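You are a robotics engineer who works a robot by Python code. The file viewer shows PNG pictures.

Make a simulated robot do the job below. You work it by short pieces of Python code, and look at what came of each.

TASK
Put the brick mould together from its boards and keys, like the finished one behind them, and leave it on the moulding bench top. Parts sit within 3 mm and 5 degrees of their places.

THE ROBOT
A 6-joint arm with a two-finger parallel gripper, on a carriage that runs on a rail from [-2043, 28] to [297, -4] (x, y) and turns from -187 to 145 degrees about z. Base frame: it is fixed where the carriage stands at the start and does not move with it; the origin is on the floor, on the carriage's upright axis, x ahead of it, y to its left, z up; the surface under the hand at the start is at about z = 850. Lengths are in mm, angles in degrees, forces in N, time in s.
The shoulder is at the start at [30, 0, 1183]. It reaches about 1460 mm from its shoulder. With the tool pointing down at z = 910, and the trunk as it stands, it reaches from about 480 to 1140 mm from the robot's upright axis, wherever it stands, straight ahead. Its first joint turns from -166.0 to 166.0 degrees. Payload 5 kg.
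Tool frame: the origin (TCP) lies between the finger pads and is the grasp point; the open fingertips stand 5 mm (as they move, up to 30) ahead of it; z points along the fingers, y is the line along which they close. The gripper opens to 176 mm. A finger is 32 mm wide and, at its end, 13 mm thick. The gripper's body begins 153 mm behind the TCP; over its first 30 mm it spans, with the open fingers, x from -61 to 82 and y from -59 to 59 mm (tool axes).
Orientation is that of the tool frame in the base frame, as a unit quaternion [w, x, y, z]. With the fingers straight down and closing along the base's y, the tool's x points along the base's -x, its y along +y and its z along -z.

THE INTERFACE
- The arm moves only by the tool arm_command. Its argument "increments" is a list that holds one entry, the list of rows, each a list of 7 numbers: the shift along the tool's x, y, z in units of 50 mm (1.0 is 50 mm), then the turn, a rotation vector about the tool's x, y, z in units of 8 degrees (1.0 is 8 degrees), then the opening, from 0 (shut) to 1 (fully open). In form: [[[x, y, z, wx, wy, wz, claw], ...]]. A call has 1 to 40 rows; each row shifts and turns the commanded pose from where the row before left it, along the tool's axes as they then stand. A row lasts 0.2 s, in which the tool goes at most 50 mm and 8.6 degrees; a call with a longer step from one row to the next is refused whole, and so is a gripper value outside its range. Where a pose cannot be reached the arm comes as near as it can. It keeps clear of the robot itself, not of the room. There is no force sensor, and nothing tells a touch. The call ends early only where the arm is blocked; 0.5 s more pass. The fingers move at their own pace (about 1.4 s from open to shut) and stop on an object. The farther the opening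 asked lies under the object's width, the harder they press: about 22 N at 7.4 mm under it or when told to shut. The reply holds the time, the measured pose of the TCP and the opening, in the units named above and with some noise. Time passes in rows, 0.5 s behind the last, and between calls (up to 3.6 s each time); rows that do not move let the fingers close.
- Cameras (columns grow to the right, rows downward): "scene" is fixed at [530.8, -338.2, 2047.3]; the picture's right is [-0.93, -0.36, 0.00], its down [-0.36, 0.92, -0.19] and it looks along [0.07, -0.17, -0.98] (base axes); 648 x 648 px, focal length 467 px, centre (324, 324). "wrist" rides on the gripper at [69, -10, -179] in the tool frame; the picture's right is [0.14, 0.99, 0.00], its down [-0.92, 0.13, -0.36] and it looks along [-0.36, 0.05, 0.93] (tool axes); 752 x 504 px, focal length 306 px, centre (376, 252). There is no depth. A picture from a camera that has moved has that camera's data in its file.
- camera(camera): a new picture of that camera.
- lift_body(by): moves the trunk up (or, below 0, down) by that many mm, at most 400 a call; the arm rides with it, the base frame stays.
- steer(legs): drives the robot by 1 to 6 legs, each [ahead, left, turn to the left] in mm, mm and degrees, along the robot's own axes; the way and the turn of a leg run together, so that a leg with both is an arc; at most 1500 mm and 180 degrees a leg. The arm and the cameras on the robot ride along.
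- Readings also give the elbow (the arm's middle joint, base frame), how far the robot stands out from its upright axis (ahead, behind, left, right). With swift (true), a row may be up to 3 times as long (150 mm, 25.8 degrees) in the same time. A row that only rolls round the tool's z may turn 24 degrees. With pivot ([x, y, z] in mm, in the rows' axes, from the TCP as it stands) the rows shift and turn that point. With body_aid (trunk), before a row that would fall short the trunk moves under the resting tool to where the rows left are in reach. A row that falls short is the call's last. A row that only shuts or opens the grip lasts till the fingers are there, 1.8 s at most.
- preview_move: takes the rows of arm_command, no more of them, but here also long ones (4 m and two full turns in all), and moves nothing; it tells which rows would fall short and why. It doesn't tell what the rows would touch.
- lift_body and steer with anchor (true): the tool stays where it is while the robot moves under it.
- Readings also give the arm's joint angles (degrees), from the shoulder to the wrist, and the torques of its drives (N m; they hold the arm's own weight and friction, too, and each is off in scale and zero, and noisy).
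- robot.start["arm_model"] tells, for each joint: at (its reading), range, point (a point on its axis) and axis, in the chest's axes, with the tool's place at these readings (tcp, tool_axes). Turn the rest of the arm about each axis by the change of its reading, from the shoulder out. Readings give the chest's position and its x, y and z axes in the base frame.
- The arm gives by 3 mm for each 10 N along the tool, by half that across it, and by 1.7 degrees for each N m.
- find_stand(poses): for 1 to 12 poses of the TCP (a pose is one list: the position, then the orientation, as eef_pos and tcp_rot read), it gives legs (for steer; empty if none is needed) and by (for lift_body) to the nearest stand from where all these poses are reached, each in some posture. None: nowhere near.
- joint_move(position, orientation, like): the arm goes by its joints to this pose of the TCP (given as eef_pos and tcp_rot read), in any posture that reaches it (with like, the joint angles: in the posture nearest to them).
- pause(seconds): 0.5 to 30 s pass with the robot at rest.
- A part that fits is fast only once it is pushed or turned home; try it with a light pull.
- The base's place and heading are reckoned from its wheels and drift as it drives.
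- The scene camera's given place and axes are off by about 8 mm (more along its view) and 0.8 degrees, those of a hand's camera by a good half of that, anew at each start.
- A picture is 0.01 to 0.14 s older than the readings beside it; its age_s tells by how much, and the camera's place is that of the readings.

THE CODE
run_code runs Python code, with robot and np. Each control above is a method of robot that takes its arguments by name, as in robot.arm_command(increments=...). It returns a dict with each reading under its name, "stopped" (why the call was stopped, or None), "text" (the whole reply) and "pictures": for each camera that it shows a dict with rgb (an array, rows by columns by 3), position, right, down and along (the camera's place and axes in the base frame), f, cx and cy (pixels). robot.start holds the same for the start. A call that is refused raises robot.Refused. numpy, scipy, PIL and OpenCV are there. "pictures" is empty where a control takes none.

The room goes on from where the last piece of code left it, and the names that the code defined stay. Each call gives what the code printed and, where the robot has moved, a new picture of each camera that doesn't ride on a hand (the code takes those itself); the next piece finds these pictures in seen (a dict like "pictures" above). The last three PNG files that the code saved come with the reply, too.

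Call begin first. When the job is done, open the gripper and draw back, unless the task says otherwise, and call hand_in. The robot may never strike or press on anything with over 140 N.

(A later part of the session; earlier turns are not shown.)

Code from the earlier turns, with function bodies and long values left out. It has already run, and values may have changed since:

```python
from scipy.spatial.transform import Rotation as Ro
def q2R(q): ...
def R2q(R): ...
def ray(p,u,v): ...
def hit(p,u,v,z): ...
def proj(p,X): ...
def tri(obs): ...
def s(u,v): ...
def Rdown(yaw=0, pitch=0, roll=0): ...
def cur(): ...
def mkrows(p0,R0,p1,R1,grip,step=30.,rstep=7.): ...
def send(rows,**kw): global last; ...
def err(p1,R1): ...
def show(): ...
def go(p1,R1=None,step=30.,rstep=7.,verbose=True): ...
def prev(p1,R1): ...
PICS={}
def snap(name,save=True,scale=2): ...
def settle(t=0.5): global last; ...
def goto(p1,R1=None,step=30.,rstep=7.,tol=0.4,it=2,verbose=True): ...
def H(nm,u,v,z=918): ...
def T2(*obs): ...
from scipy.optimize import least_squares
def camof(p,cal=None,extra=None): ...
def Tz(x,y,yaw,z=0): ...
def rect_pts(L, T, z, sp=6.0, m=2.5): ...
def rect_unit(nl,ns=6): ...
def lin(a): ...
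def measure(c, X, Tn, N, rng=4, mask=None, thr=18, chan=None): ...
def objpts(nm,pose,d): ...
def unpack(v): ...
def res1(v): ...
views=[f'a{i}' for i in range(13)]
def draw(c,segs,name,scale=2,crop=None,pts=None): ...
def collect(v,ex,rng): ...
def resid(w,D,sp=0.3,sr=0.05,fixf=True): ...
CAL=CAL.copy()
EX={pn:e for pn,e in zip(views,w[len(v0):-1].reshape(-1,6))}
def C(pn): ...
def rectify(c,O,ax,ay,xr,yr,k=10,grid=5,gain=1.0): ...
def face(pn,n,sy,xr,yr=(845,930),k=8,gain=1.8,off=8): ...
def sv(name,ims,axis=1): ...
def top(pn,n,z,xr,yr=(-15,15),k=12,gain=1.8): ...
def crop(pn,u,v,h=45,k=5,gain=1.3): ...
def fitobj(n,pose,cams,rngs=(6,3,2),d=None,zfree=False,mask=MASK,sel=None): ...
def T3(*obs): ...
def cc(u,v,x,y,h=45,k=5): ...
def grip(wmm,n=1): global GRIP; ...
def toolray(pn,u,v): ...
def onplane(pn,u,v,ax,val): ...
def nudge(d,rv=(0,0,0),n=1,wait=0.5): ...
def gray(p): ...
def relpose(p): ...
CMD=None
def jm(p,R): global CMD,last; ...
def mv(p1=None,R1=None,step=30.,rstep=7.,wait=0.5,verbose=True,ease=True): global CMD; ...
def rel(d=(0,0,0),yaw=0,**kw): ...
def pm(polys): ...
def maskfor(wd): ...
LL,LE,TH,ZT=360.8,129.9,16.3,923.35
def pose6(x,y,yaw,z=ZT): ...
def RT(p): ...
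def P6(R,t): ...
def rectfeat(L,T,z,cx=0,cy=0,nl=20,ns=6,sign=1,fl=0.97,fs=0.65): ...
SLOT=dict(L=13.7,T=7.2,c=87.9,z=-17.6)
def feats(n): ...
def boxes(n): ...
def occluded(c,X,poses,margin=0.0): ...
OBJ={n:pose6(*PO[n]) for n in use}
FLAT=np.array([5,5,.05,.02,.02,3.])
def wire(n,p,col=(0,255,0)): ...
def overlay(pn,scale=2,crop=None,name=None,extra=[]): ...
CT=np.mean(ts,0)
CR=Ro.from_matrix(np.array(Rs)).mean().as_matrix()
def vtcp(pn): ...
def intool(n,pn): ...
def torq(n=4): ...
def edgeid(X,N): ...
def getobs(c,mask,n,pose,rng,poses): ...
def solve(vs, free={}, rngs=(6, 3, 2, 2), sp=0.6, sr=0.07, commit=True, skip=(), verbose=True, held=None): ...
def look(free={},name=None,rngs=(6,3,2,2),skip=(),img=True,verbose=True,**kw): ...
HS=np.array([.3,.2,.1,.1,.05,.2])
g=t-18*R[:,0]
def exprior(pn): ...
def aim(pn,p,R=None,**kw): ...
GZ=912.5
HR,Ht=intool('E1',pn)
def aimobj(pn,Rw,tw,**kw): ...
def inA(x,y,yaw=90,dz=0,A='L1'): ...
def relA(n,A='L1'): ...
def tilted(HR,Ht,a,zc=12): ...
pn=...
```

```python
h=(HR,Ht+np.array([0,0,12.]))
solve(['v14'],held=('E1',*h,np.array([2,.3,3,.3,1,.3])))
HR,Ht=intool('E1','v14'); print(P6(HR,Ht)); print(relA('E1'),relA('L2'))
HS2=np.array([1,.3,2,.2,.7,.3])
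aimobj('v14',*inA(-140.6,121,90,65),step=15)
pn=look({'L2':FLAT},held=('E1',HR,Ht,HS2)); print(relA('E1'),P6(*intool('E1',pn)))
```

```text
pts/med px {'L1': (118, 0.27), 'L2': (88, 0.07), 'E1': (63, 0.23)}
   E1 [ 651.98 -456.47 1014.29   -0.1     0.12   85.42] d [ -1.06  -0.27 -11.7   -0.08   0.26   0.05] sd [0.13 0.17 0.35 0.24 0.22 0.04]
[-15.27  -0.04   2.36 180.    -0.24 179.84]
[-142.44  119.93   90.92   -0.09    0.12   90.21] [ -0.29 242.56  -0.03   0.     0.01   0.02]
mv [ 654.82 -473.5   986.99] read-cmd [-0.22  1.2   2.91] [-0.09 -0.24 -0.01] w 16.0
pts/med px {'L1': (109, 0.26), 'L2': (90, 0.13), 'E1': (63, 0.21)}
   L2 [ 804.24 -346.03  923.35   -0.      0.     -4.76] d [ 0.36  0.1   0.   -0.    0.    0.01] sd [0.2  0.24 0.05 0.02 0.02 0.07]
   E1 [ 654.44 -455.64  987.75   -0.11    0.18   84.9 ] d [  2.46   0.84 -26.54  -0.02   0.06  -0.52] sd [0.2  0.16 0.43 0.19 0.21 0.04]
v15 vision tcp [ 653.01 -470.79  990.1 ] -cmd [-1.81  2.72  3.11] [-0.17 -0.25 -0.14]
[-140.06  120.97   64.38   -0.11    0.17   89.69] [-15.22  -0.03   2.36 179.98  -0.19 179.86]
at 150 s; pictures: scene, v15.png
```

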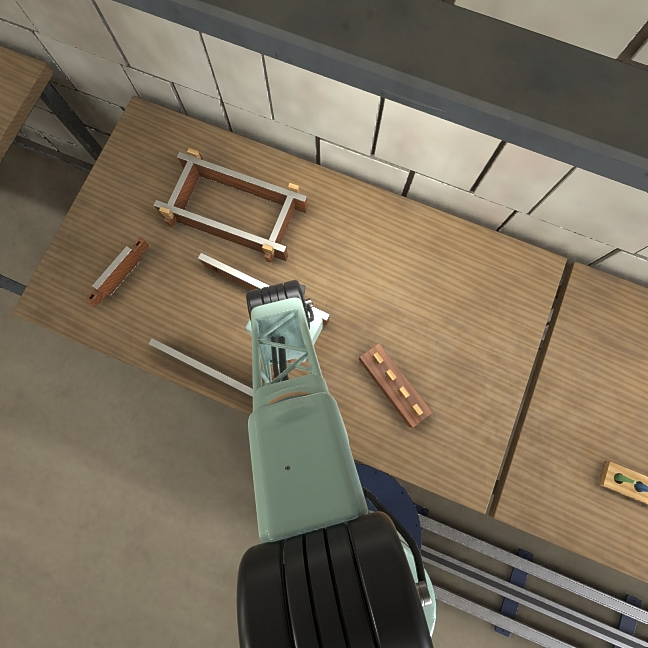

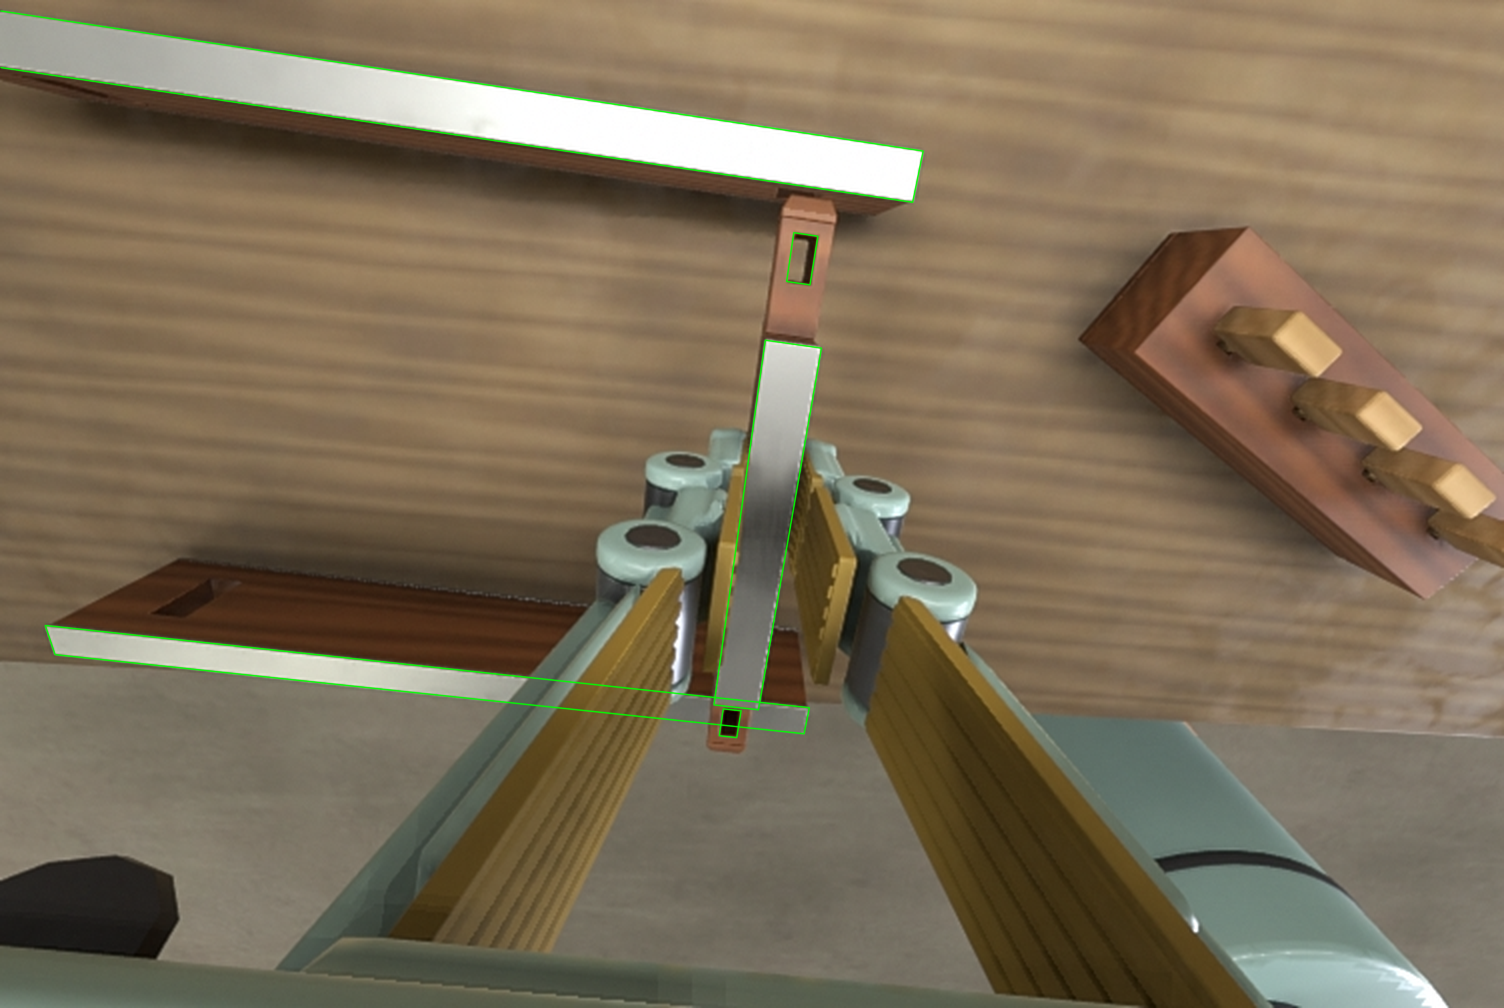

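```python
aimobj(pn,*inA(-140.6,121,90,25),step=8)
pn=look(held=('E1',HR,Ht,HS2),img=False); print(relA('E1'),P6(*intool('E1',pn)))
aimobj(pn,*inA(-140.6,120,90,3),step=6)
pn=look(held=('E1',HR,Ht,HS2)); print(relA('E1'),P6(*intool('E1',pn))); print(torq())
```

```text
mv [ 654.37 -473.5   947.54] read-cmd [-0.27  1.5   1.56] [ 0.09 -0.1   0.19] w 16.0
pts/med px {'L1': (84, 0.51), 'L2': (76, 0.24), 'E1': (63, 0.24)}
   E1 [ 654.77 -456.2   947.78    0.18   -0.27   85.39] d [  0.33  -0.56 -39.97   0.3   -0.44   0.49] sd [0.12 0.13 0.33 0.18 0.21 0.04]
v16 vision tcp [ 653.48 -471.38  950.03] -cmd [-0.88  2.12  2.49] [ 0.06 -0.07  0.07]
[-139.69  120.44   24.41    0.19   -0.27   90.17] [-15.22  -0.04   2.37 179.98  -0.18 179.88]
mv [ 653.36 -473.9   926.16] read-cmd [-1.26  0.3   0.14] [-0.02 -0.06 -0.25] w 16.0
pts/med px {'L1': (74, 0.77), 'L2': (64, 0.25), 'E1': (63, 0.2)}
   E1 [ 652.71 -457.4   925.02    0.07    0.11   84.88] d [ -2.06  -1.2  -22.75  -0.12   0.38  -0.51] sd [0.12 0.12 0.33 0.18 0.21 0.04]
v17 vision tcp [ 651.29 -472.55  927.4 ] -cmd [-2.07  1.35  1.24] [-0.11  0.   -0.23]
[-141.64  119.07    1.65    0.07    0.11   89.66] [ -15.22   -0.04    2.39 -180.     -0.18  179.88]
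[  0.35 -49.59  -0.21 -15.01  -0.25   0.45   0.02]
at 156 s; pictures: scene, v17.png
```

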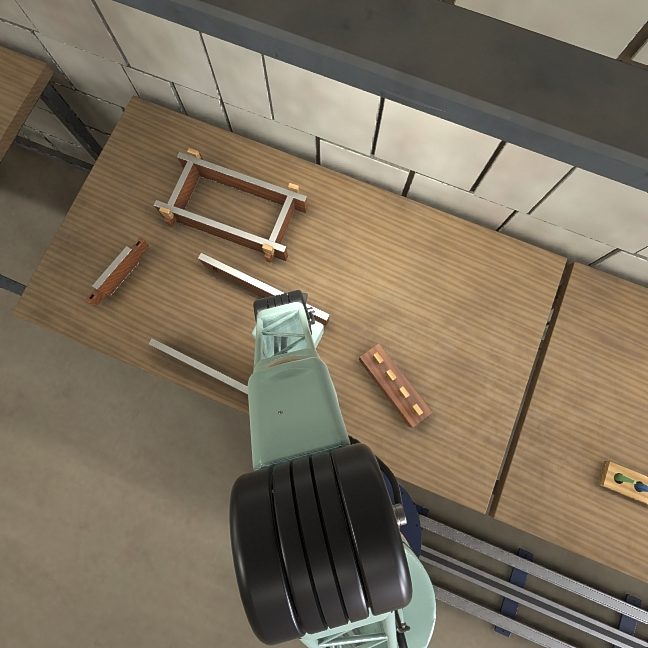

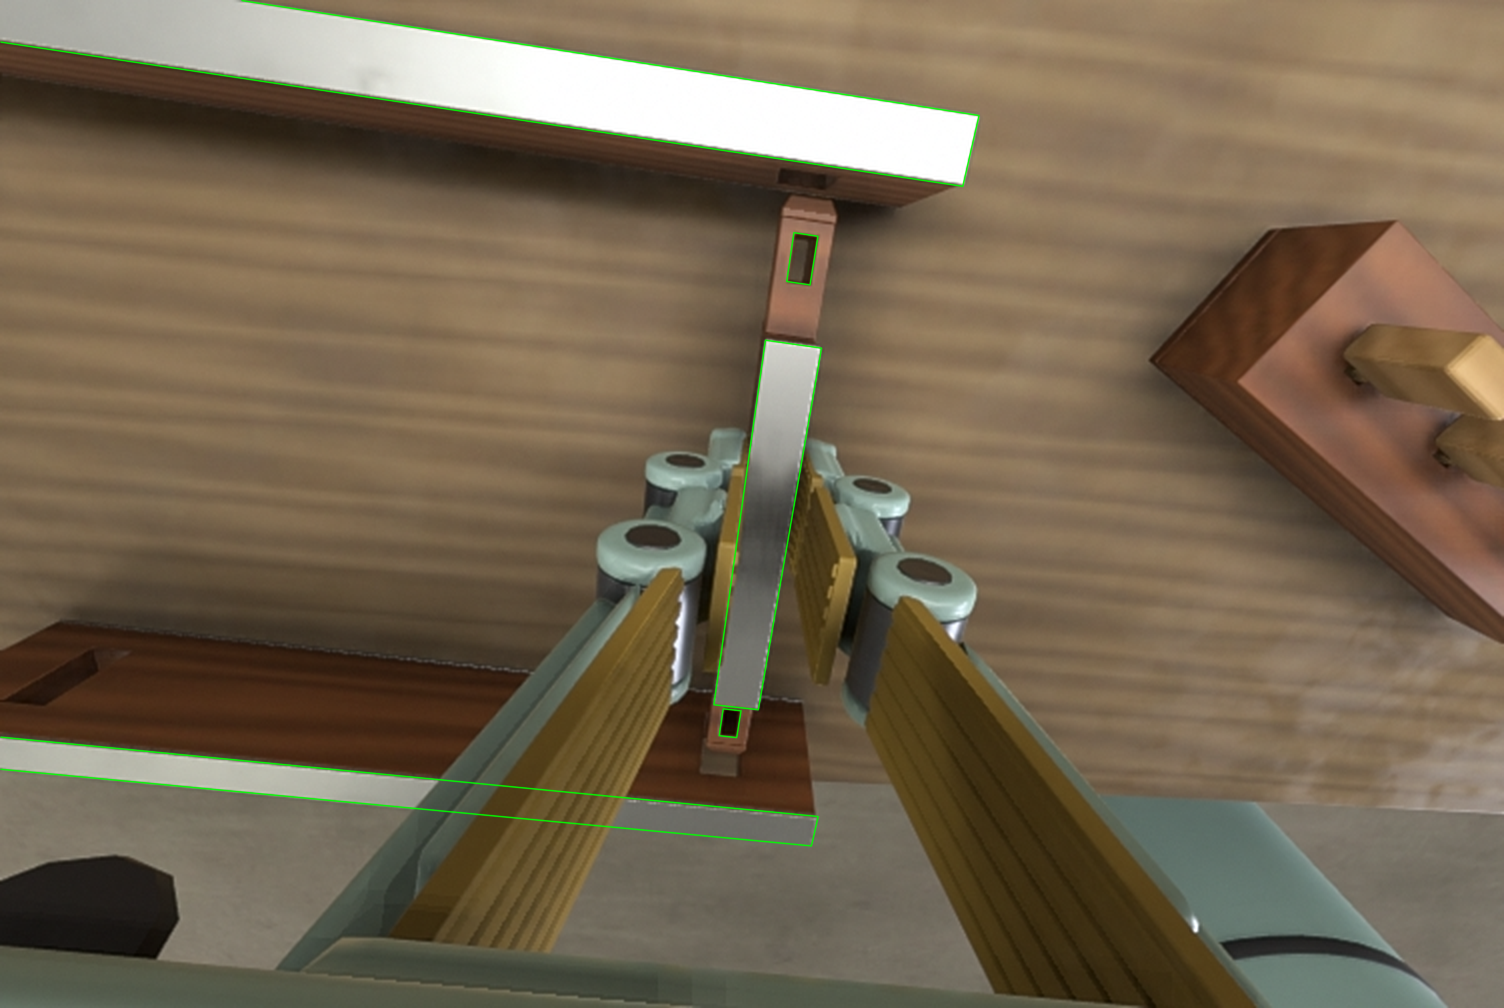

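```python
rel((1.0,0,-1.7),yaw=0.15)
pn=look(held=('E1',HR,Ht,HS2),img=False); print(relA('E1'))
grip(21); pn=look({'E1':np.array([2,2,.05,.02,.02,1])},img=False); print(relA('E1'))
grip(0); settle(1.5); show()
pn=look({'E1':np.array([2,2,.1,.3,.1,1])},img=False); print(relA('E1')); HR,Ht=intool('E1',pn); print(P6(HR,Ht))
def mort(A,sx,sy,col=(255,255,0)):
    R,t=RT(OBJ[A]); c4=[np.array([sx*140.55+a*9,sy*8,-35.1+b*18.8]) for a,b in[(-1,-1),(1,-1),(1,1),(-1,1)]]
    return [(R@c4[i]+t,R@c4[(i+1)%4]+t,col) for i in range(4)]
def ten(n,col=(0,255,255)):
    R,t=RT(OBJ[n]); S=[]
    for sg in(-1,1):
        for sy in(-1,1): S.append((R@[sg*65,sy*8,-17.6]+t,R@[sg*101,sy*8,-17.6]+t,col))
    return S
def zoom(pn,X,extra=[],h=(70,50),k=8,name='z'):
    u=proj(C(pn),X).astype(int); cr=(max(u[0]-h[0],0),max(u[1]-h[1],0),u[0]+h[0],u[1]+h[1])
    a=draw(C(pn),[],None,k,cr); b=overlay(pn,k,cr,'tmp_',extra); import os; os.remove('tmp_.png')
    a=np.clip(a*1.4,0,255).astype(np.uint8)
    sv(name,[a,b],0)
R,t=RT(OBJ['L1']); zoom(pn,R@[-140.6,15,-17]+t,mort('L1',-1,1)+ten('E1'),h=(90,40))
```

```text
mv [ 654.36 -473.9   924.46] read-cmd [-1.46  0.2   2.04] [-0.09  0.03  0.08] w 16.0
pts/med px {'L1': (73, 0.86), 'L2': (64, 0.25), 'E1': (65, 0.26)}
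   E1 [ 654.   -456.78  924.21    0.13    0.34   85.3 ] d [ 1.29  0.62 -0.81  0.07  0.22  0.42] sd [0.12 0.12 0.33 0.18 0.21 0.04]
v18 vision tcp [ 652.67 -471.97  926.63] -cmd [-1.69  1.92  2.17] [-0.25  0.02  0.07]
[-140.42  119.79    0.85    0.14    0.33   90.09]
pts/med px {'L1': (72, 0.79), 'L2': (65, 0.2), 'E1': (80, 0.13)}
   E1 [ 653.33 -456.77  923.36   -0.     -0.     85.28] d [-0.67  0.01 -0.85 -0.13 -0.34 -0.02] sd [0.11 0.1  0.05 0.02 0.02 0.03]
v19 vision tcp [ 652.65 -472.04  925.37] -cmd [-1.71  1.85  0.91] [-0.16  0.01  0.08]
[-141.08  119.75   -0.01    0.01   -0.     90.07]
t 160.4 pos [ 653.9 -473.5  924.9] q [0.0, -0.677, 0.736, 0.001] w 16.1 J [53.7, 25.3, 0.0, 126.3, 0.0, 28.3, -139.0] T [0.57, -48.7, 0.34, -14.73, -0.21, 0.49, 0.06]
pts/med px {'L1': (72, 0.86), 'L2': (64, 0.2), 'E1': (66, 0.21)}
   E1 [ 653.9  -456.86  923.42    0.13   -0.01   85.27] d [ 0.57 -0.08  0.06  0.13 -0.01 -0.01] sd [0.11 0.11 0.09 0.23 0.08 0.03]
v20 vision tcp [ 652.61 -472.04  925.37] -cmd [-1.75  1.85  0.91] [-0.17 -0.02  0.08]
[-140.51  119.71    0.05    0.14   -0.02   90.06]
[ -15.24   -0.02    1.95 -179.9     0.01  179.94]
at 160 s; pictures: scene, z.png
```

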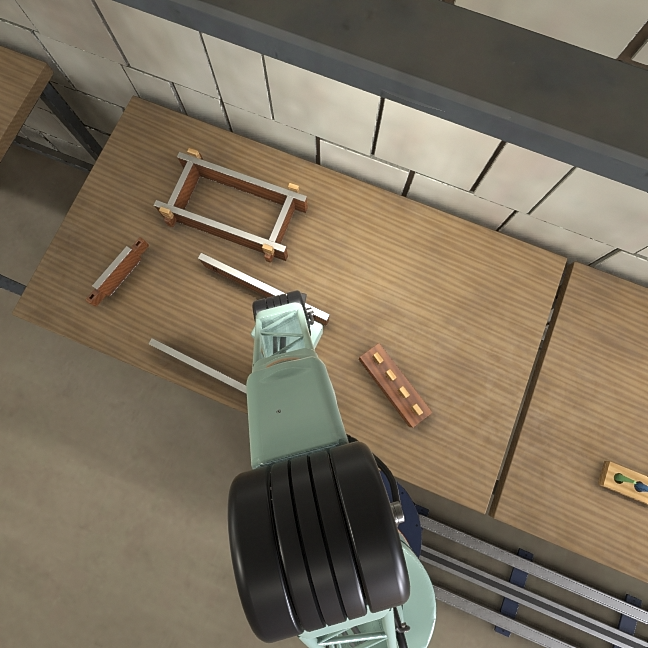

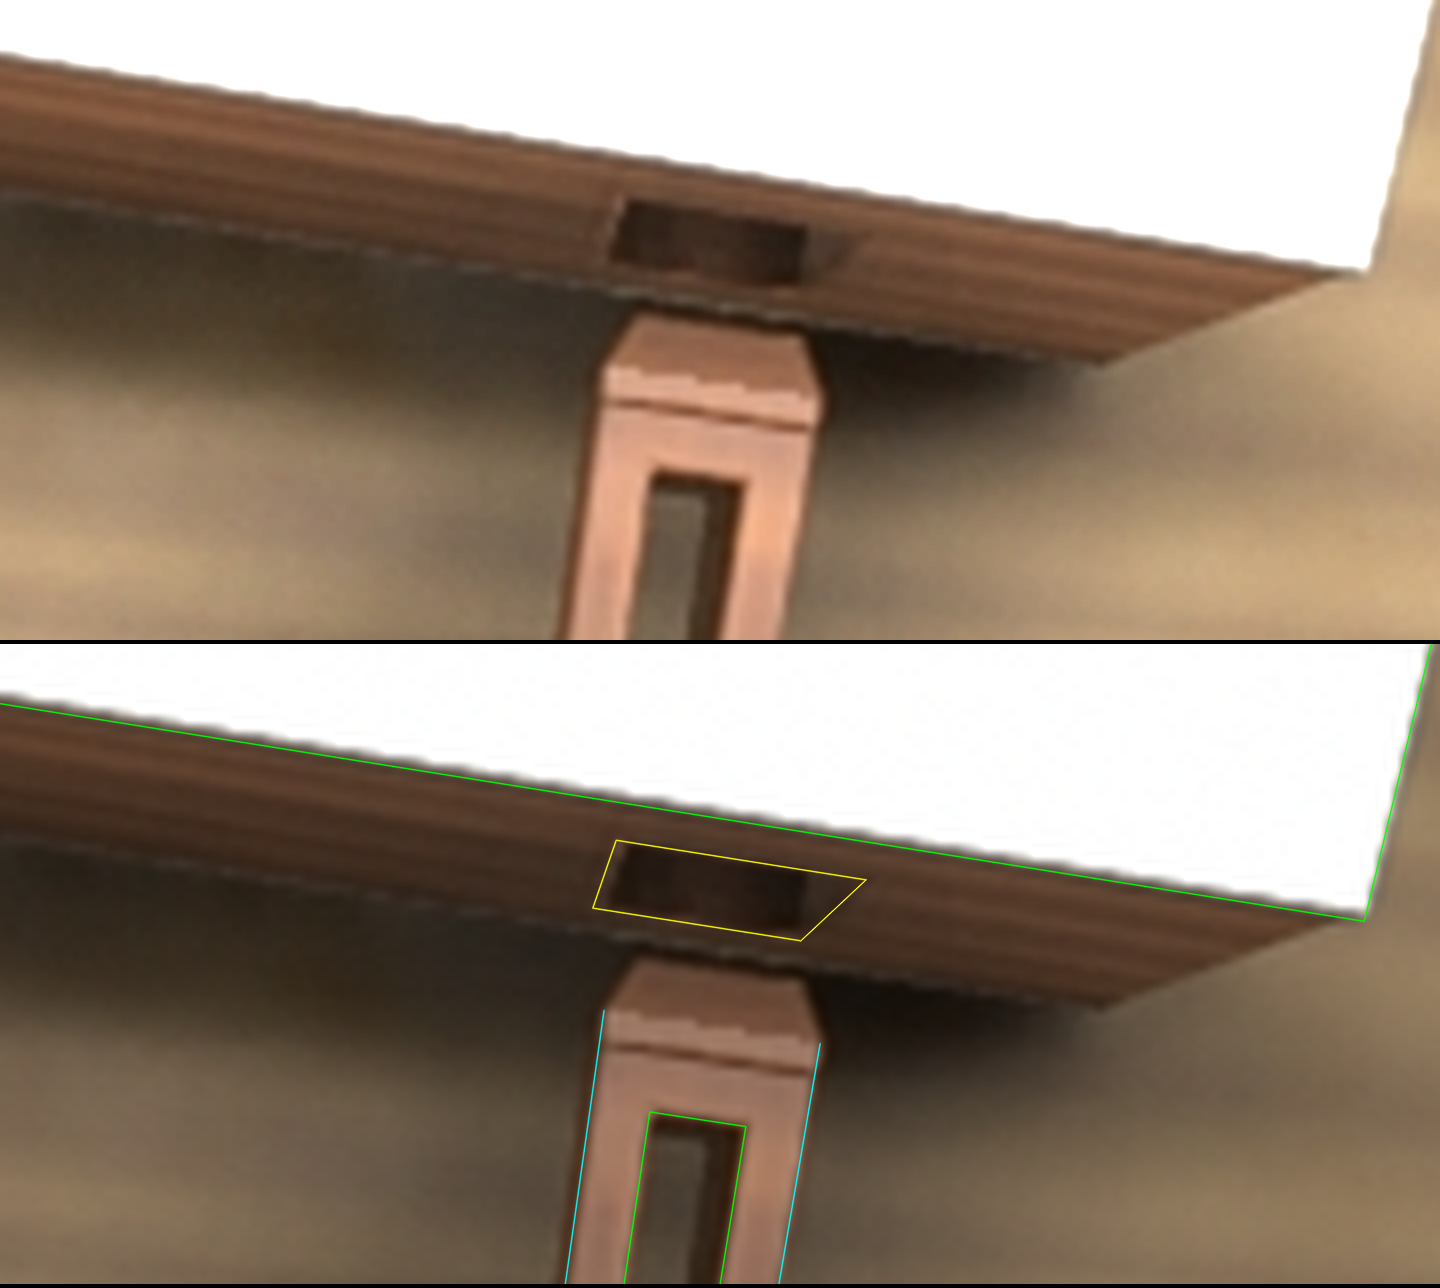

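```python
HS=np.array([.3,.2,.3,.1,.15,.2])
L1ref=OBJ['L1'].copy(); L2ref=OBJ['L2'].copy()
def step(n,x,y,dz=0.1,A='L1',gain=0.8,yaw=None,freeA=np.array([.7,2,.05,.02,.02,.3]),st=4,other={},img=False):
    global pn
    r_=relA(n,A); RA=Tz(0,0,OBJ[A][5])[0]
    d=np.array([(x-r_[0])*gain,y-r_[1],(dz-r_[2])*gain])
    rel(RA@d,0 if yaw is None else 0.5*(yaw-r_[5]),step=st,verbose=False)
    fr={A:freeA}; fr.update(other)
    pn=look(fr,held=(n,HR,Ht,HS),img=img,verbose=False)
    print('   rel',relA(n,A),'A moved',OBJ[A]-L1ref,'intool',P6(*intool(n,pn)))
step('E1',-140.8,115.5)
step('E1',-140.8,111.5)
R,t=RT(OBJ['L1']); zoom(pn,R@[-140.6,15,-17]+t,mort('L1',-1,1)+ten('E1'),h=(90,40))
```

```text
v21 vision tcp [ 653.15 -477.07  925.94] -cmd [-0.63  1.01  1.44] [-0.33 -0.04  0.06]
   rel [-139.71  115.21    0.83    0.09    0.16   90.12] A moved [-0.03 -0.59 -0.05  0.    0.01 -0.04] intool [ -15.2     0.05    1.73 -179.91   -0.01  179.9 ]
v22 vision tcp [ 651.02 -481.15  926.39] -cmd [-1.57  0.54  2.47] [-0.3  -0.02  0.09]
   rel [-141.74  111.73    1.27    0.11    0.14   90.07] A moved [ 0.23 -1.22 -0.05  0.    0.01  0.02] intool [ -15.22    0.1     1.75 -179.92   -0.02  179.92]
at 163 s; pictures: scene, z.png
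```

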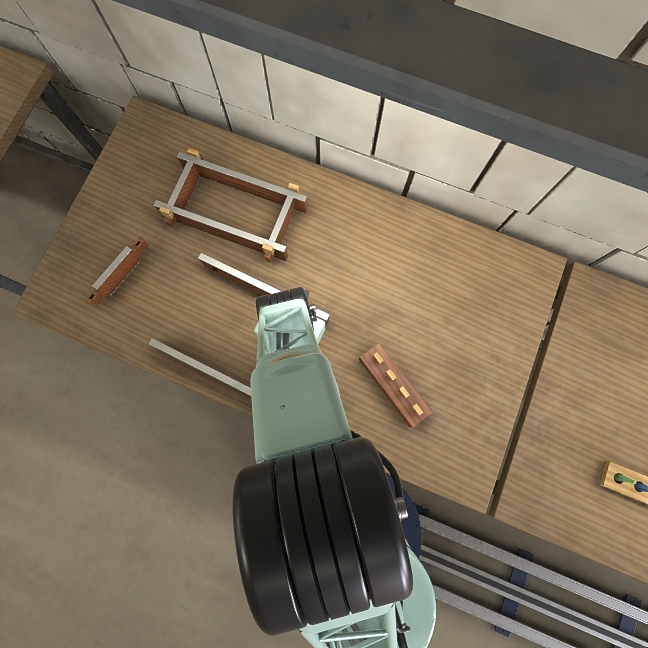

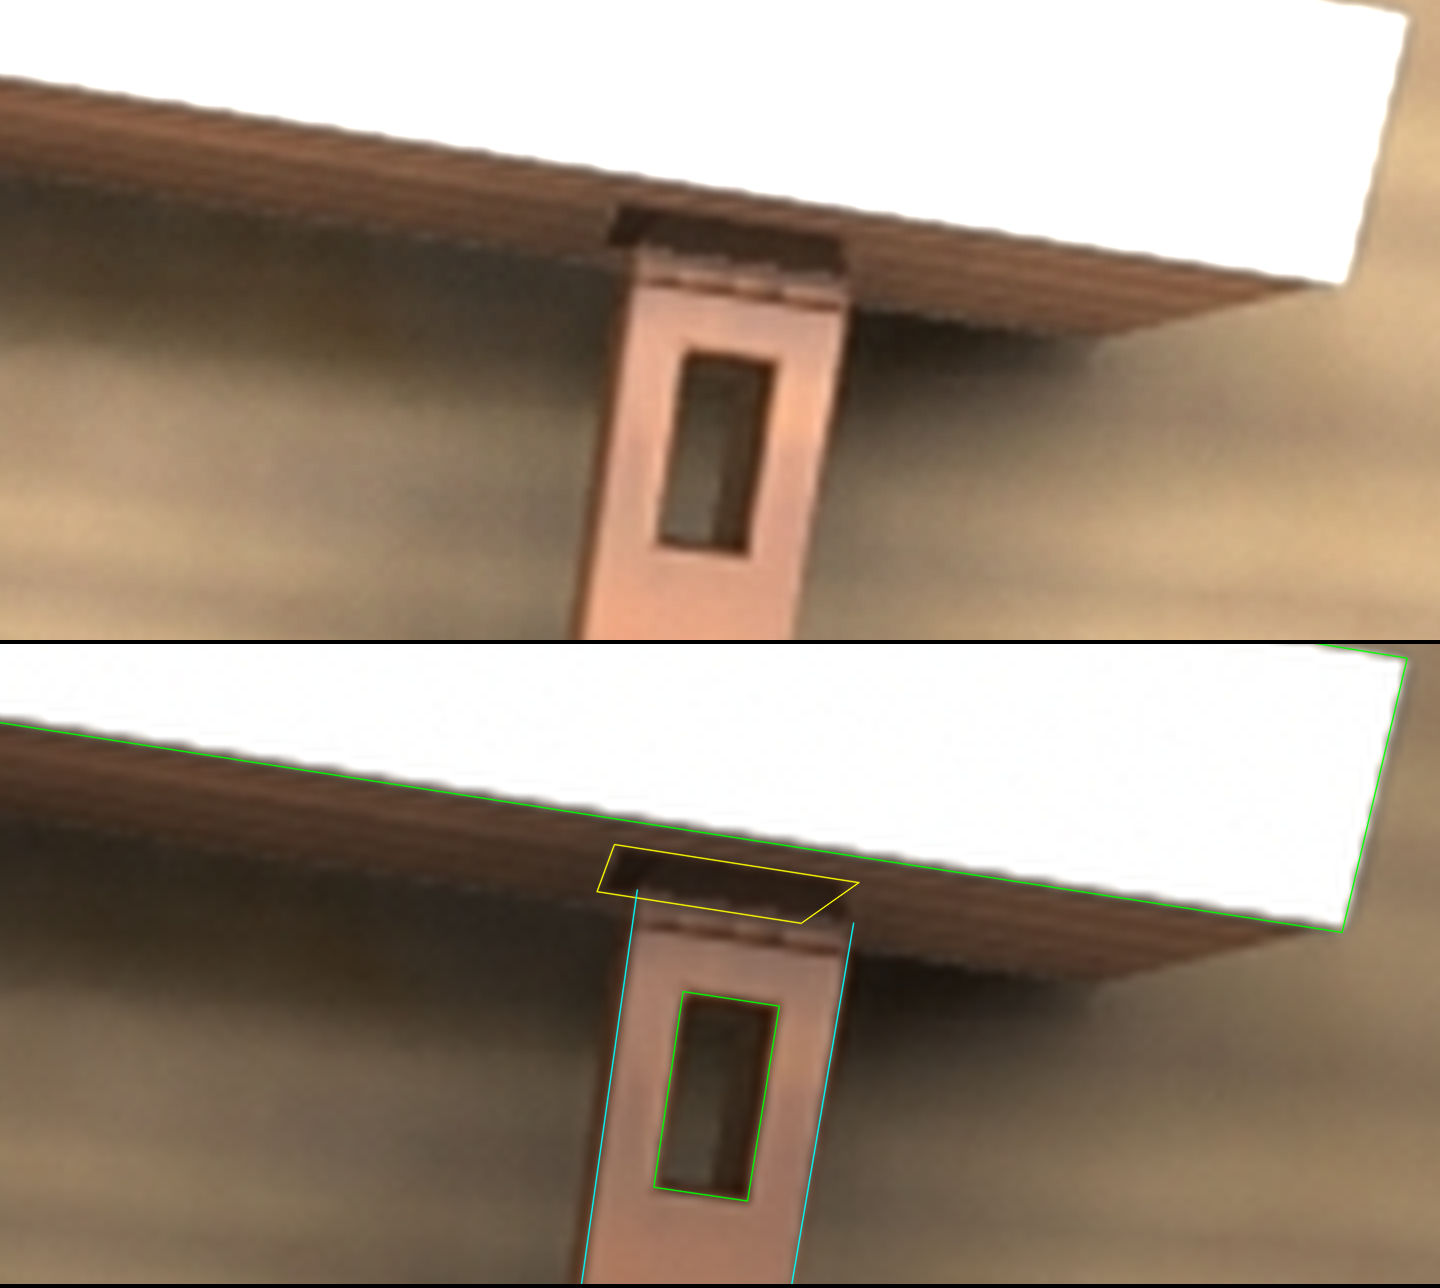

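```python
SAVE=dict(OBJ={k:v.copy() for k,v in OBJ.items()},CAL=CAL.copy(),CT=CT.copy(),CR=CR.copy())
OB0={n:pose6(*x) for n,x in dict(L1=(783.93,-587.88,-4.79),L2=(822.54,-412.8,6.59),E1=(1041.41,-432.6,86.21),E2=(1153.89,-493.66,74.94),M1=(950.02,-693.96,1.0),M2=(952.43,-839.8,1.04),M3=(810.65,-769.4,90.94),M4=(1091.82,-764.4,90.98)).items()}
cv_=views+['k0','k1','k2','g50','b0','v1','v2','v3']
OBJ=dict((k,v.copy()) for k,v in OB0.items())
for pn_ in cv_: solve([pn_],verbose=False)
D=[]
for k,pn_ in enumerate(cv_):
    c=C(pn_); m=maskfor(PICS[pn_]['width'])
    for n,p in OB0.items():
        X,q,nn,eid,sb=getobs(c,m,n,p,2.5,OB0)
        if len(X)>2: D.append((k,n,X,q,nn,eid))
gid=np.unique(np.concatenate([d[5]+1000*i for i,d in enumerate(D)]),return_inverse=True)[1]
nms=list(OB0)
def model(x,ret=False):
    cal=x[:7]; dLL,dLE,dT,zt,bias,ts,sc,sL,sT,sz=x[7:17]
    po=dict(zip(nms,x[17:17+24].reshape(-1,3))); E=x[41:].reshape(-1,6)
    cs=[camof(PICS[pn_],cal,E[k]) for k,pn_ in enumerate(cv_)]; out=[]
    for k,n,X,q,nn,eid in D:
        Y=X.copy(); st=X[:,2]>-1; L=LL if (n[0] in 'LM' and n not in('M3','M4')) else LE
        Y[st,0]*=(L+(dLL if L==LL else dLE))/L; Y[st,1]*=(TH+dT)/TH
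        sl=~st; sg=np.sign(X[sl,0]); Y[sl,0]=sg*(SLOT['c']+sc)+(X[sl,0]-sg*SLOT['c'])*(1+sL/SLOT['L']); Y[sl,1]*=1+sT/SLOT['T']; Y[sl,2]+=sz
        R,t=Tz(*po[n],zt); cl=R.T@(cs[k]['position']-t)
        Nn=np.zeros((len(X),3)); Nn[np.abs(eid)==1,0]=eid[np.abs(eid)==1]; Nn[np.abs(eid)==3,1]=eid[np.abs(eid)==3]/3
        Y[st&(((cl-X)*Nn).sum(1)>0),2]-=ts
        out.append(((proj(cs[k],Y@R.T+t)-q)*nn).sum(1)+bias*st)
    return np.concatenate(out),E
x=np.r_[CAL,0,0,0,ZT,0,0,0,0,0,0,np.concatenate([OB0[n][[0,1,5]] for n in nms]),np.concatenate([EX[p_] for p_ in cv_])]; xs=x.copy()
for it in range(3):
    o=model(x)[0]; med=np.array([np.median(o[gid==g]) for g in range(gid.max()+1)])
    wt=1/(1+((o-med[gid])/.4)**2)/(1+(med[gid]/0.8)**2)/0.2**2; W=np.bincount(gid,wt); al=1-1/np.sqrt(1+W*0.15**2)
    def f(x):
        o,E=model(x); mu=np.bincount(gid,wt*o)/W
        return np.concatenate([(o-(al*mu)[gid])*np.sqrt(wt),(E/[.65,.65,.65,.08,.08,.08]).ravel(),(x[:41]-xs[:41])/3])
    so=least_squares(f,x,max_nfev=6,x_scale='jac'); x=so.x
sd=np.sqrt(np.diag(np.linalg.inv(so.jac.T@so.jac)))
print('cal',x[:7],sd[:7],'old',CAL); print('dLL,dLE,dT,zt,bias,ts,sc,sL,sT,sz',x[7:17],sd[7:17]); print(x[17:41].reshape(-1,3)); print(np.std(x[41:].reshape(-1,6),0),np.median(np.abs(model(x)[0])))
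XC=x.copy(); OBJ=SAVE['OBJ']
```

```text
cal [-5.27 -1.17  1.56 -0.09 -0.04 -0.01  0.22] [0.17 0.38 0.77 0.02 0.03 0.04 0.23] old [-5.31 -0.88  2.02 -0.06 -0.03  0.    0.  ]
dLL,dLE,dT,zt,bias,ts,sc,sL,sT,sz [ -1.15  -0.87  -0.88 923.53   0.44   0.28  -0.09  -0.11  -0.5   -0.38] [0.29 0.13 0.04 0.82 0.02 0.05 0.08 0.05 0.04 0.05]
[[ 784.23 -588.05   -4.78]
 [ 822.72 -412.99    6.61]
 [1041.4  -432.72   86.24]
 [1153.95 -493.76   74.99]
 [ 950.18 -694.21    1.01]
 [ 952.58 -840.36    1.  ]
 [ 810.72 -769.24   90.93]
 [1092.   -764.45   91.02]]
[0.46 0.52 0.44 0.04 0.05 0.05] 0.09507928914685526
at 163 s; pictures: none, as the robot has not moved
```

```python
CAL=XC[:7].copy(); LL,LE,TH,ZT=359.65,129.03,15.42,923.53
SLOT=dict(L=13.6,T=6.7,c=87.8,z=-18.0); BIAS=0.44
for k,pn_ in enumerate(cv_): EX[pn_]=XC[41:].reshape(-1,6)[k]
ts=[];Rs=[]
for pn_,p in PICS.items():
    c=camof(p); tp,tR=p['tcp']; ts.append(tR.T@(c['position']-tp)); Rs.append(tR.T@np.stack([c['right'],c['down'],c['along']],1))
CT=np.mean(ts,0); CR=Ro.from_matrix(np.array(Rs)).mean().as_matrix(); print(CT,len(ts))
_getobs=getobs
def getobs(c,mask,n,pose,rng,poses):
    X,q,nn,eid,sb=_getobs(c,mask,n,pose,rng,poses)
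    if n[0]!='K':
        st=X[:,2]>-1; q=q-nn*(BIAS*st)[:,None]
        R,t=RT(pose); cl=R.T@(c['position']-t)
        Nn=np.zeros((len(X),3)); Nn[np.abs(eid)==1,0]=eid[np.abs(eid)==1]; Nn[np.abs(eid)==3,1]=eid[np.abs(eid)==3]/3
        X=X.copy(); X[st&(((cl-X)*Nn).sum(1)>0),2]-=0.28
        sb=np.where(st,0.15+(sb-0.12)*0.4,sb)
    return X,q,nn,eid,sb
for n,p in zip(nms,XC[17:41].reshape(-1,3)):
    if n not in('L2','E1'): OBJ[n]=pose6(*p,ZT)
OBJ['L2'][2]=ZT; L1ref=OBJ['L1'].copy()
E1s=OBJ['E1'].copy()
solve(['v8','v9','v13','v14','v15','v16','v17'],{'L2':FLAT},skip=('E1',))
OBJ['E1']=pose6(653.9,-456.86,85.27,ZT)
solve(['v20'],{'E1':np.array([2,2,.1,.3,.1,1])}); HR,Ht=intool('E1','v20'); print(P6(HR,Ht),relA('E1'))
for pn in('v21','v22'):
    solve([pn],{'L1':np.array([.7,2,.05,.02,.02,.3])},held=('E1',HR,Ht,HS)); print(relA('E1'),OBJ['L1']-L1ref)
def mort(A,sx,sy,col=(255,255,0)):
    R,t=RT(OBJ[A]); c4=[np.array([sx*140.55+a*8.8,sy*7.7,-35.3+b*18.7]) for a,b in[(-1,-1),(1,-1),(1,1),(-1,1)]]
    return [(R@c4[i]+t,R@c4[(i+1)%4]+t,col) for i in range(4)]
def ten(n,col=(0,255,255)):
    R,t=RT(OBJ[n]); S=[]
    for sg in(-1,1):
        for sy in(-1,1): S.append((R@[sg*65,sy*7.7,-18]+t,R@[sg*101,sy*7.7,-18]+t,col))
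    return S
R,t=RT(OBJ['L1']); zoom(pn,R@[-140.6,15,-17]+t,mort('L1',-1,1)+ten('E1'),h=(90,40))
```

```text
[  68.58  -14.57 -178.18] 44
pts/med px {'L1': (628, 0.09), 'L2': (607, 0.16), 'E2': (213, 0.11), 'M1': (78, 0.14), 'M4': (12, 0.19)}
   L2 [ 804.61 -346.18  923.53   -0.      0.01   -4.79] d [ 0.37 -0.15  0.   -0.    0.01 -0.03] sd [0.11 0.12 0.05 0.02 0.02 0.02]
pts/med px {'L1': (72, 0.09), 'L2': (64, 0.34), 'E1': (66, 0.21)}
   E1 [ 654.44 -457.08  923.62    0.2    -0.09   85.26] d [ 0.54 -0.22  0.09  0.2  -0.09 -0.01] sd [0.12 0.11 0.09 0.23 0.08 0.03]
[ -15.51    0.21    1.27 -179.9     0.08  179.94] [-140.25  119.7     0.09    0.2    -0.09   90.04]
pts/med px {'L1': (79, 0.05), 'L2': (63, 0.43), 'E1': (66, 0.24)}
   L1 [ 783.96 -588.38  923.53    0.     -0.     -4.84] d [-0.27 -0.33  0.    0.   -0.   -0.05] sd [0.51 0.58 0.05 0.02 0.02 0.07]
   E1 [ 654.63 -461.94  924.26    0.16    0.01   85.26] d [ 0.18 -4.86  0.64 -0.04  0.1   0.  ] sd [0.53 0.5  0.46 0.11 0.13 0.07]
[-139.53  115.09    0.73    0.16    0.01   90.1 ] [-0.27 -0.33  0.    0.   -0.   -0.05]
pts/med px {'L1': (82, 0.06), 'L2': (63, 0.44), 'E1': (69, 0.25)}
   L1 [ 784.08 -588.89  923.53   -0.     -0.     -4.77] d [ 0.12 -0.52 -0.   -0.   -0.    0.06] sd [0.51 0.57 0.05 0.02 0.02 0.07]
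   E1 [ 652.3  -465.91  924.69    0.18   -0.02   85.28] d [-2.32 -3.97  0.43  0.03 -0.03  0.02] sd [0.53 0.51 0.46 0.11 0.13 0.07]
[-141.56  111.6     1.16    0.18   -0.02   90.06] [-0.15 -0.85  0.   -0.   -0.    0.01]
at 163 s; pictures: z.png
```

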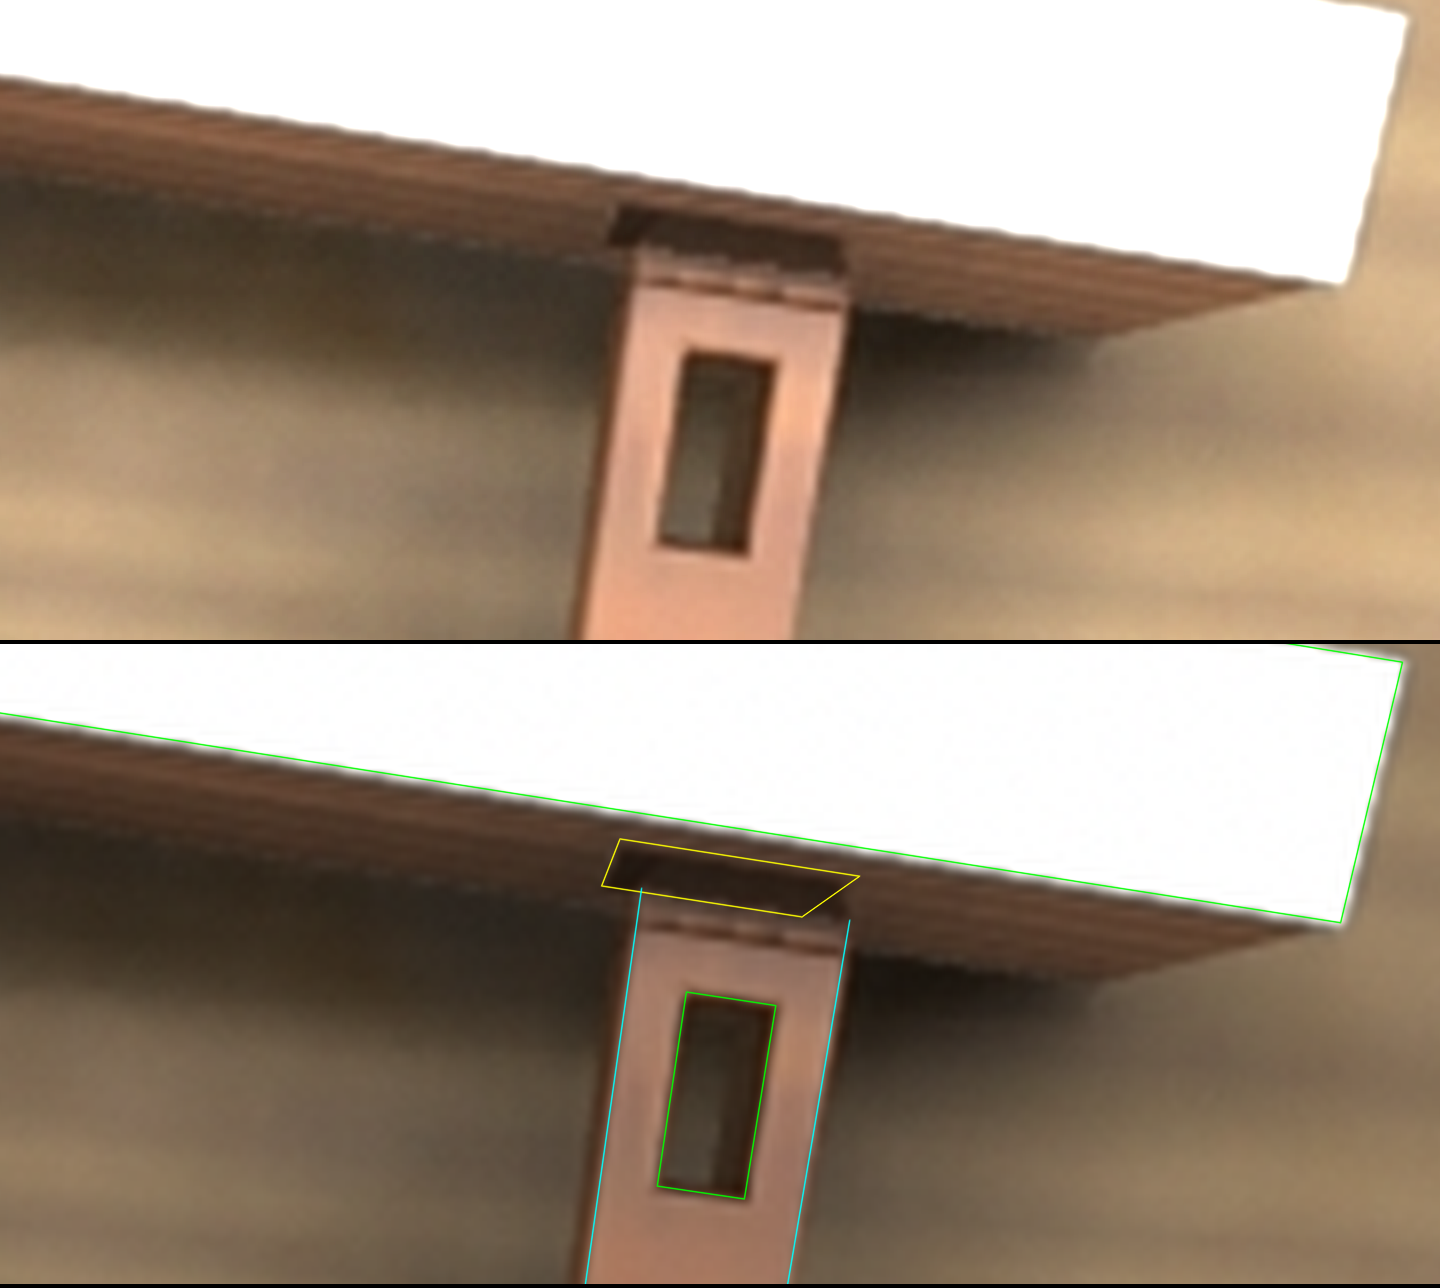

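```python
OBJ['L1']=L1ref.copy()
solve(['v22'],held=('E1',HR,Ht,HS)); print(relA('E1'))
FA=np.array([.4,.4,.05,.02,.02,.15])
step('E1',-140.6,110,dz=-0.2,gain=0.7,freeA=FA)
step('E1',-140.6,107,dz=-0.2,gain=0.5,freeA=FA)
R,t=RT(OBJ['L1']); zoom(pn,R@[-140.6,15,-17]+t,mort('L1',-1,1)+ten('E1'),h=(90,40))
```

```text
pts/med px {'L1': (82, 0.05), 'L2': (63, 0.51), 'E1': (69, 0.25)}
   E1 [ 652.26 -465.14  924.08    0.18   -0.03   85.28] d [-0.04  0.77 -0.61 -0.   -0.   -0.  ] sd [0.14 0.1  0.25 0.1  0.13 0.03]
[-141.75  111.48    0.55    0.18   -0.03   90.06]
v23 vision tcp [ 652.83 -481.65  925.14] -cmd [-0.45  1.59  1.75] [-0.2   0.23 -0.03]
   rel [-140.48  110.57    0.56    0.37   -0.04   90.04] A moved [ 0.2  -0.25  0.   -0.   -0.   -0.09] intool [ -15.48    0.31    1.04 -179.91    0.08  179.93]
v24 vision tcp [ 652.9  -485.79  925.27] -cmd [-0.01  1.    2.26] [-0.19  0.17  0.05]
   rel [-139.97  106.82    0.71    0.3    -0.1    90.  ] A moved [ 0.27 -0.3  -0.    0.   -0.    0.02] intool [ -15.55    0.32    1.03 -179.92    0.13  179.95]
at 165 s; pictures: scene, z.png
```

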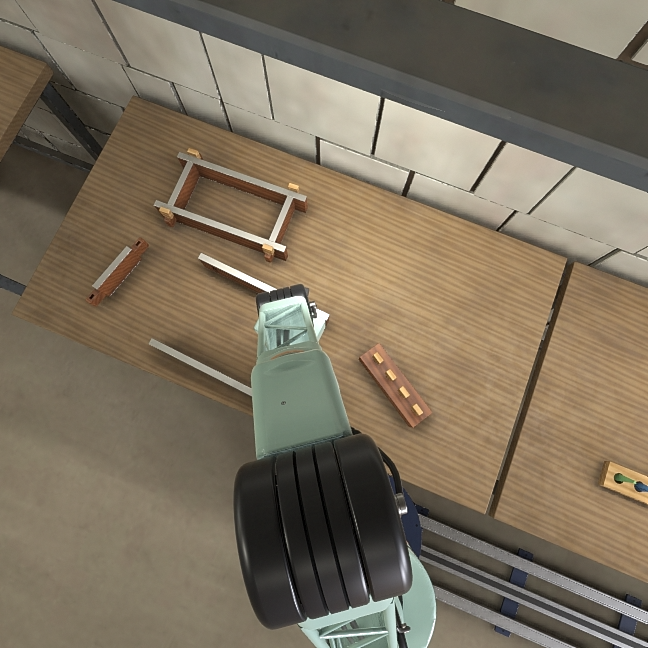

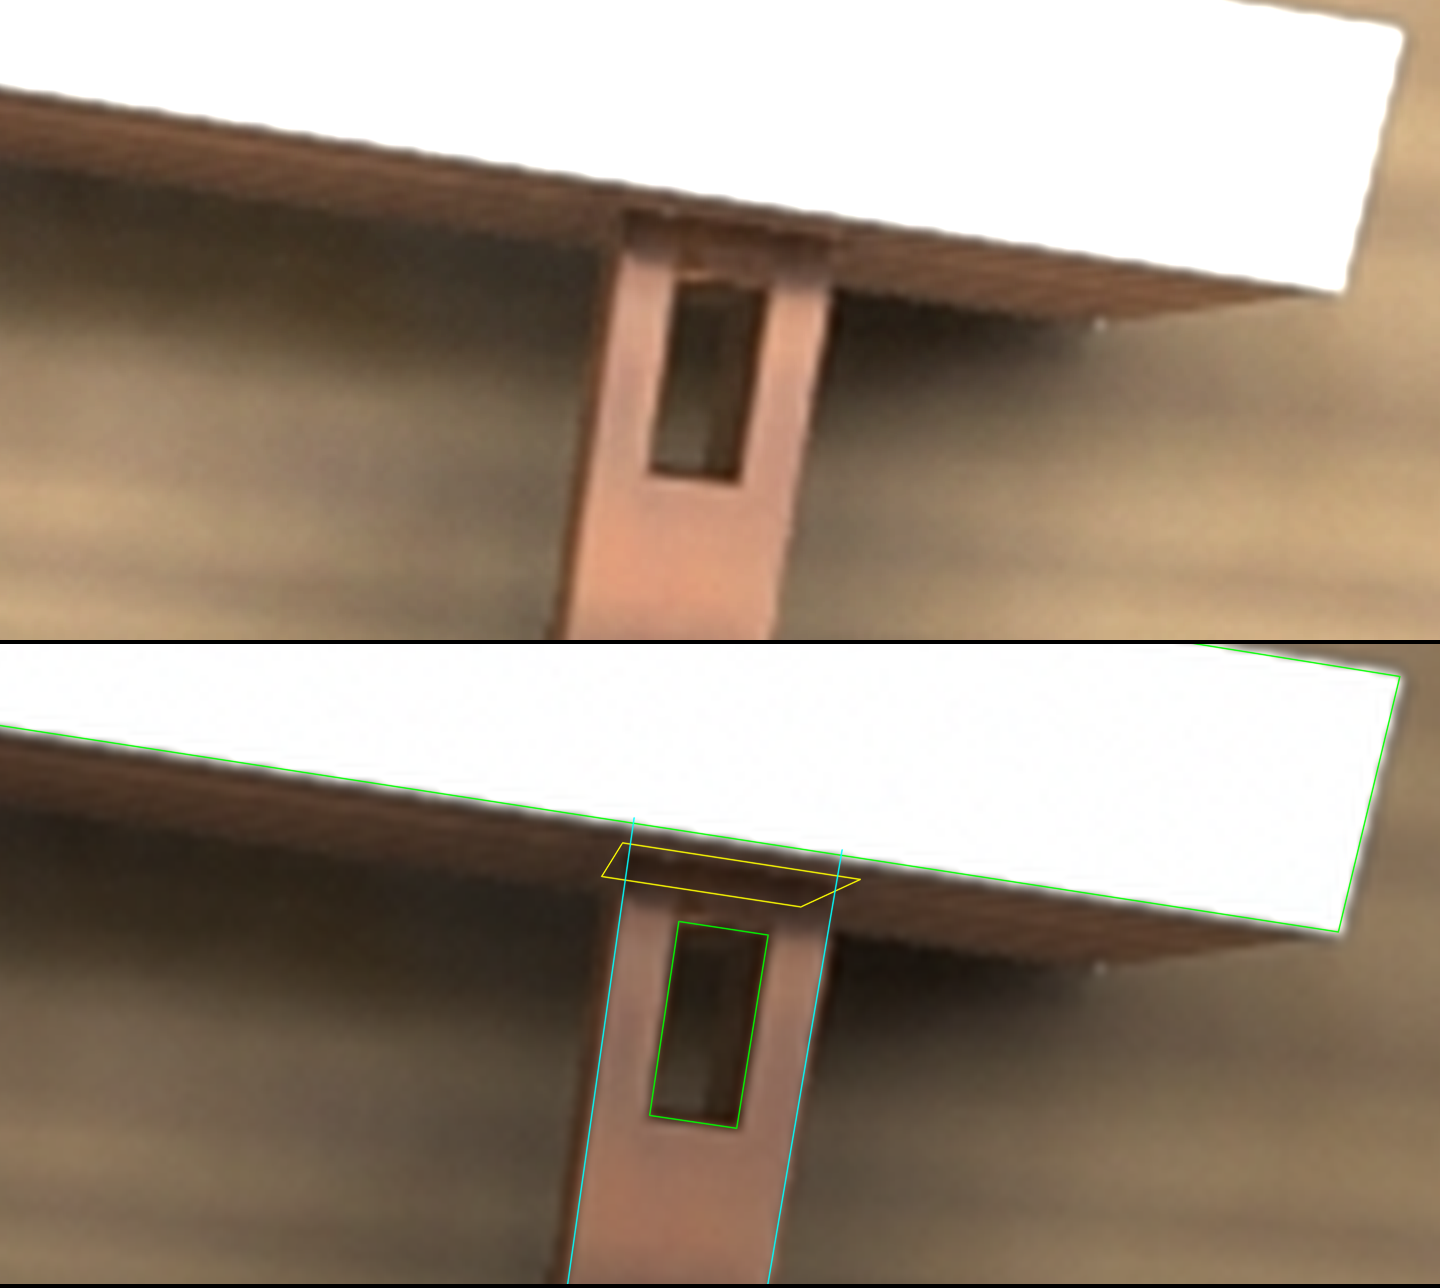

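```python
for y in (102,97,92,87,82,77):
    step('E1',-140.6,y,dz=relA('E1')[2],gain=0.5,freeA=np.array([.6,1.0,.05,.02,.02,.3]),st=3)
    if abs(OBJ['L1'][1]-L1ref[1])>2.0: print('L1 moved'); break
overlay(pn);
```

```text
v25 vision tcp [ 651.63 -490.63  924.98] -cmd [-0.57  0.94  1.96] [-0.23  0.03  0.05]
   rel [-140.72  101.5     0.47    0.17   -0.05   90.08] A moved [ 0.03 -0.06  0.    0.   -0.   -0.05] intool [ -15.56    0.34    0.96 -179.91    0.11  179.95]
v26 vision tcp [ 650.99 -495.31  924.7 ] -cmd [-0.89  0.76  1.69] [-0.18  0.14  0.07]
   rel [-140.81   96.58    0.22    0.27   -0.1    90.07] A moved [-0.05  0.23  0.   -0.    0.   -0.03] intool [ -15.56    0.33    0.94 -179.92    0.13  179.94]
v27 vision tcp [ 650.39 -497.96  924.89] -cmd [-1.21  2.68  1.88] [-0.13  0.08  0.14]
   rel [-141.01   94.17    0.43    0.21   -0.13   90.14] A moved [-0.25  0.01  0.    0.   -0.   -0.02] intool [ -15.59    0.33    0.93 -179.92    0.1   179.93]
v28 vision tcp [ 650.2  -507.17  924.91] -cmd [-1.    0.64  1.9 ] [-0.19  0.11  0.09]
   rel [-140.38   85.48    0.61    0.24   -0.14   90.04] A moved [-0.24 -0.38  0.    0.   -0.    0.04] intool [ -15.57    0.34    0.77 -179.92    0.16  179.92]
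v29 vision tcp [ 650.1  -510.37  924.47] -cmd [-0.7   0.89  1.46] [-0.12  0.11  0.01]
   rel [-140.14   82.03    0.2     0.25   -0.2    89.94] A moved [-0.31 -0.16  0.    0.   -0.    0.02] intool [ -15.58    0.34    0.76 -179.92    0.16  179.96]
v30 vision tcp [ 648.88 -514.82  924.25] -cmd [-1.28  1.44  1.24] [-0.09  0.02  0.01]
   rel [-140.84   77.21    0.02    0.17   -0.21   89.99] A moved [-0.46  0.11  0.    0.   -0.   -0.01] intool [ -15.63    0.33    0.73 -179.91    0.13  179.95]
at 172 s; pictures: scene, v30.png
```

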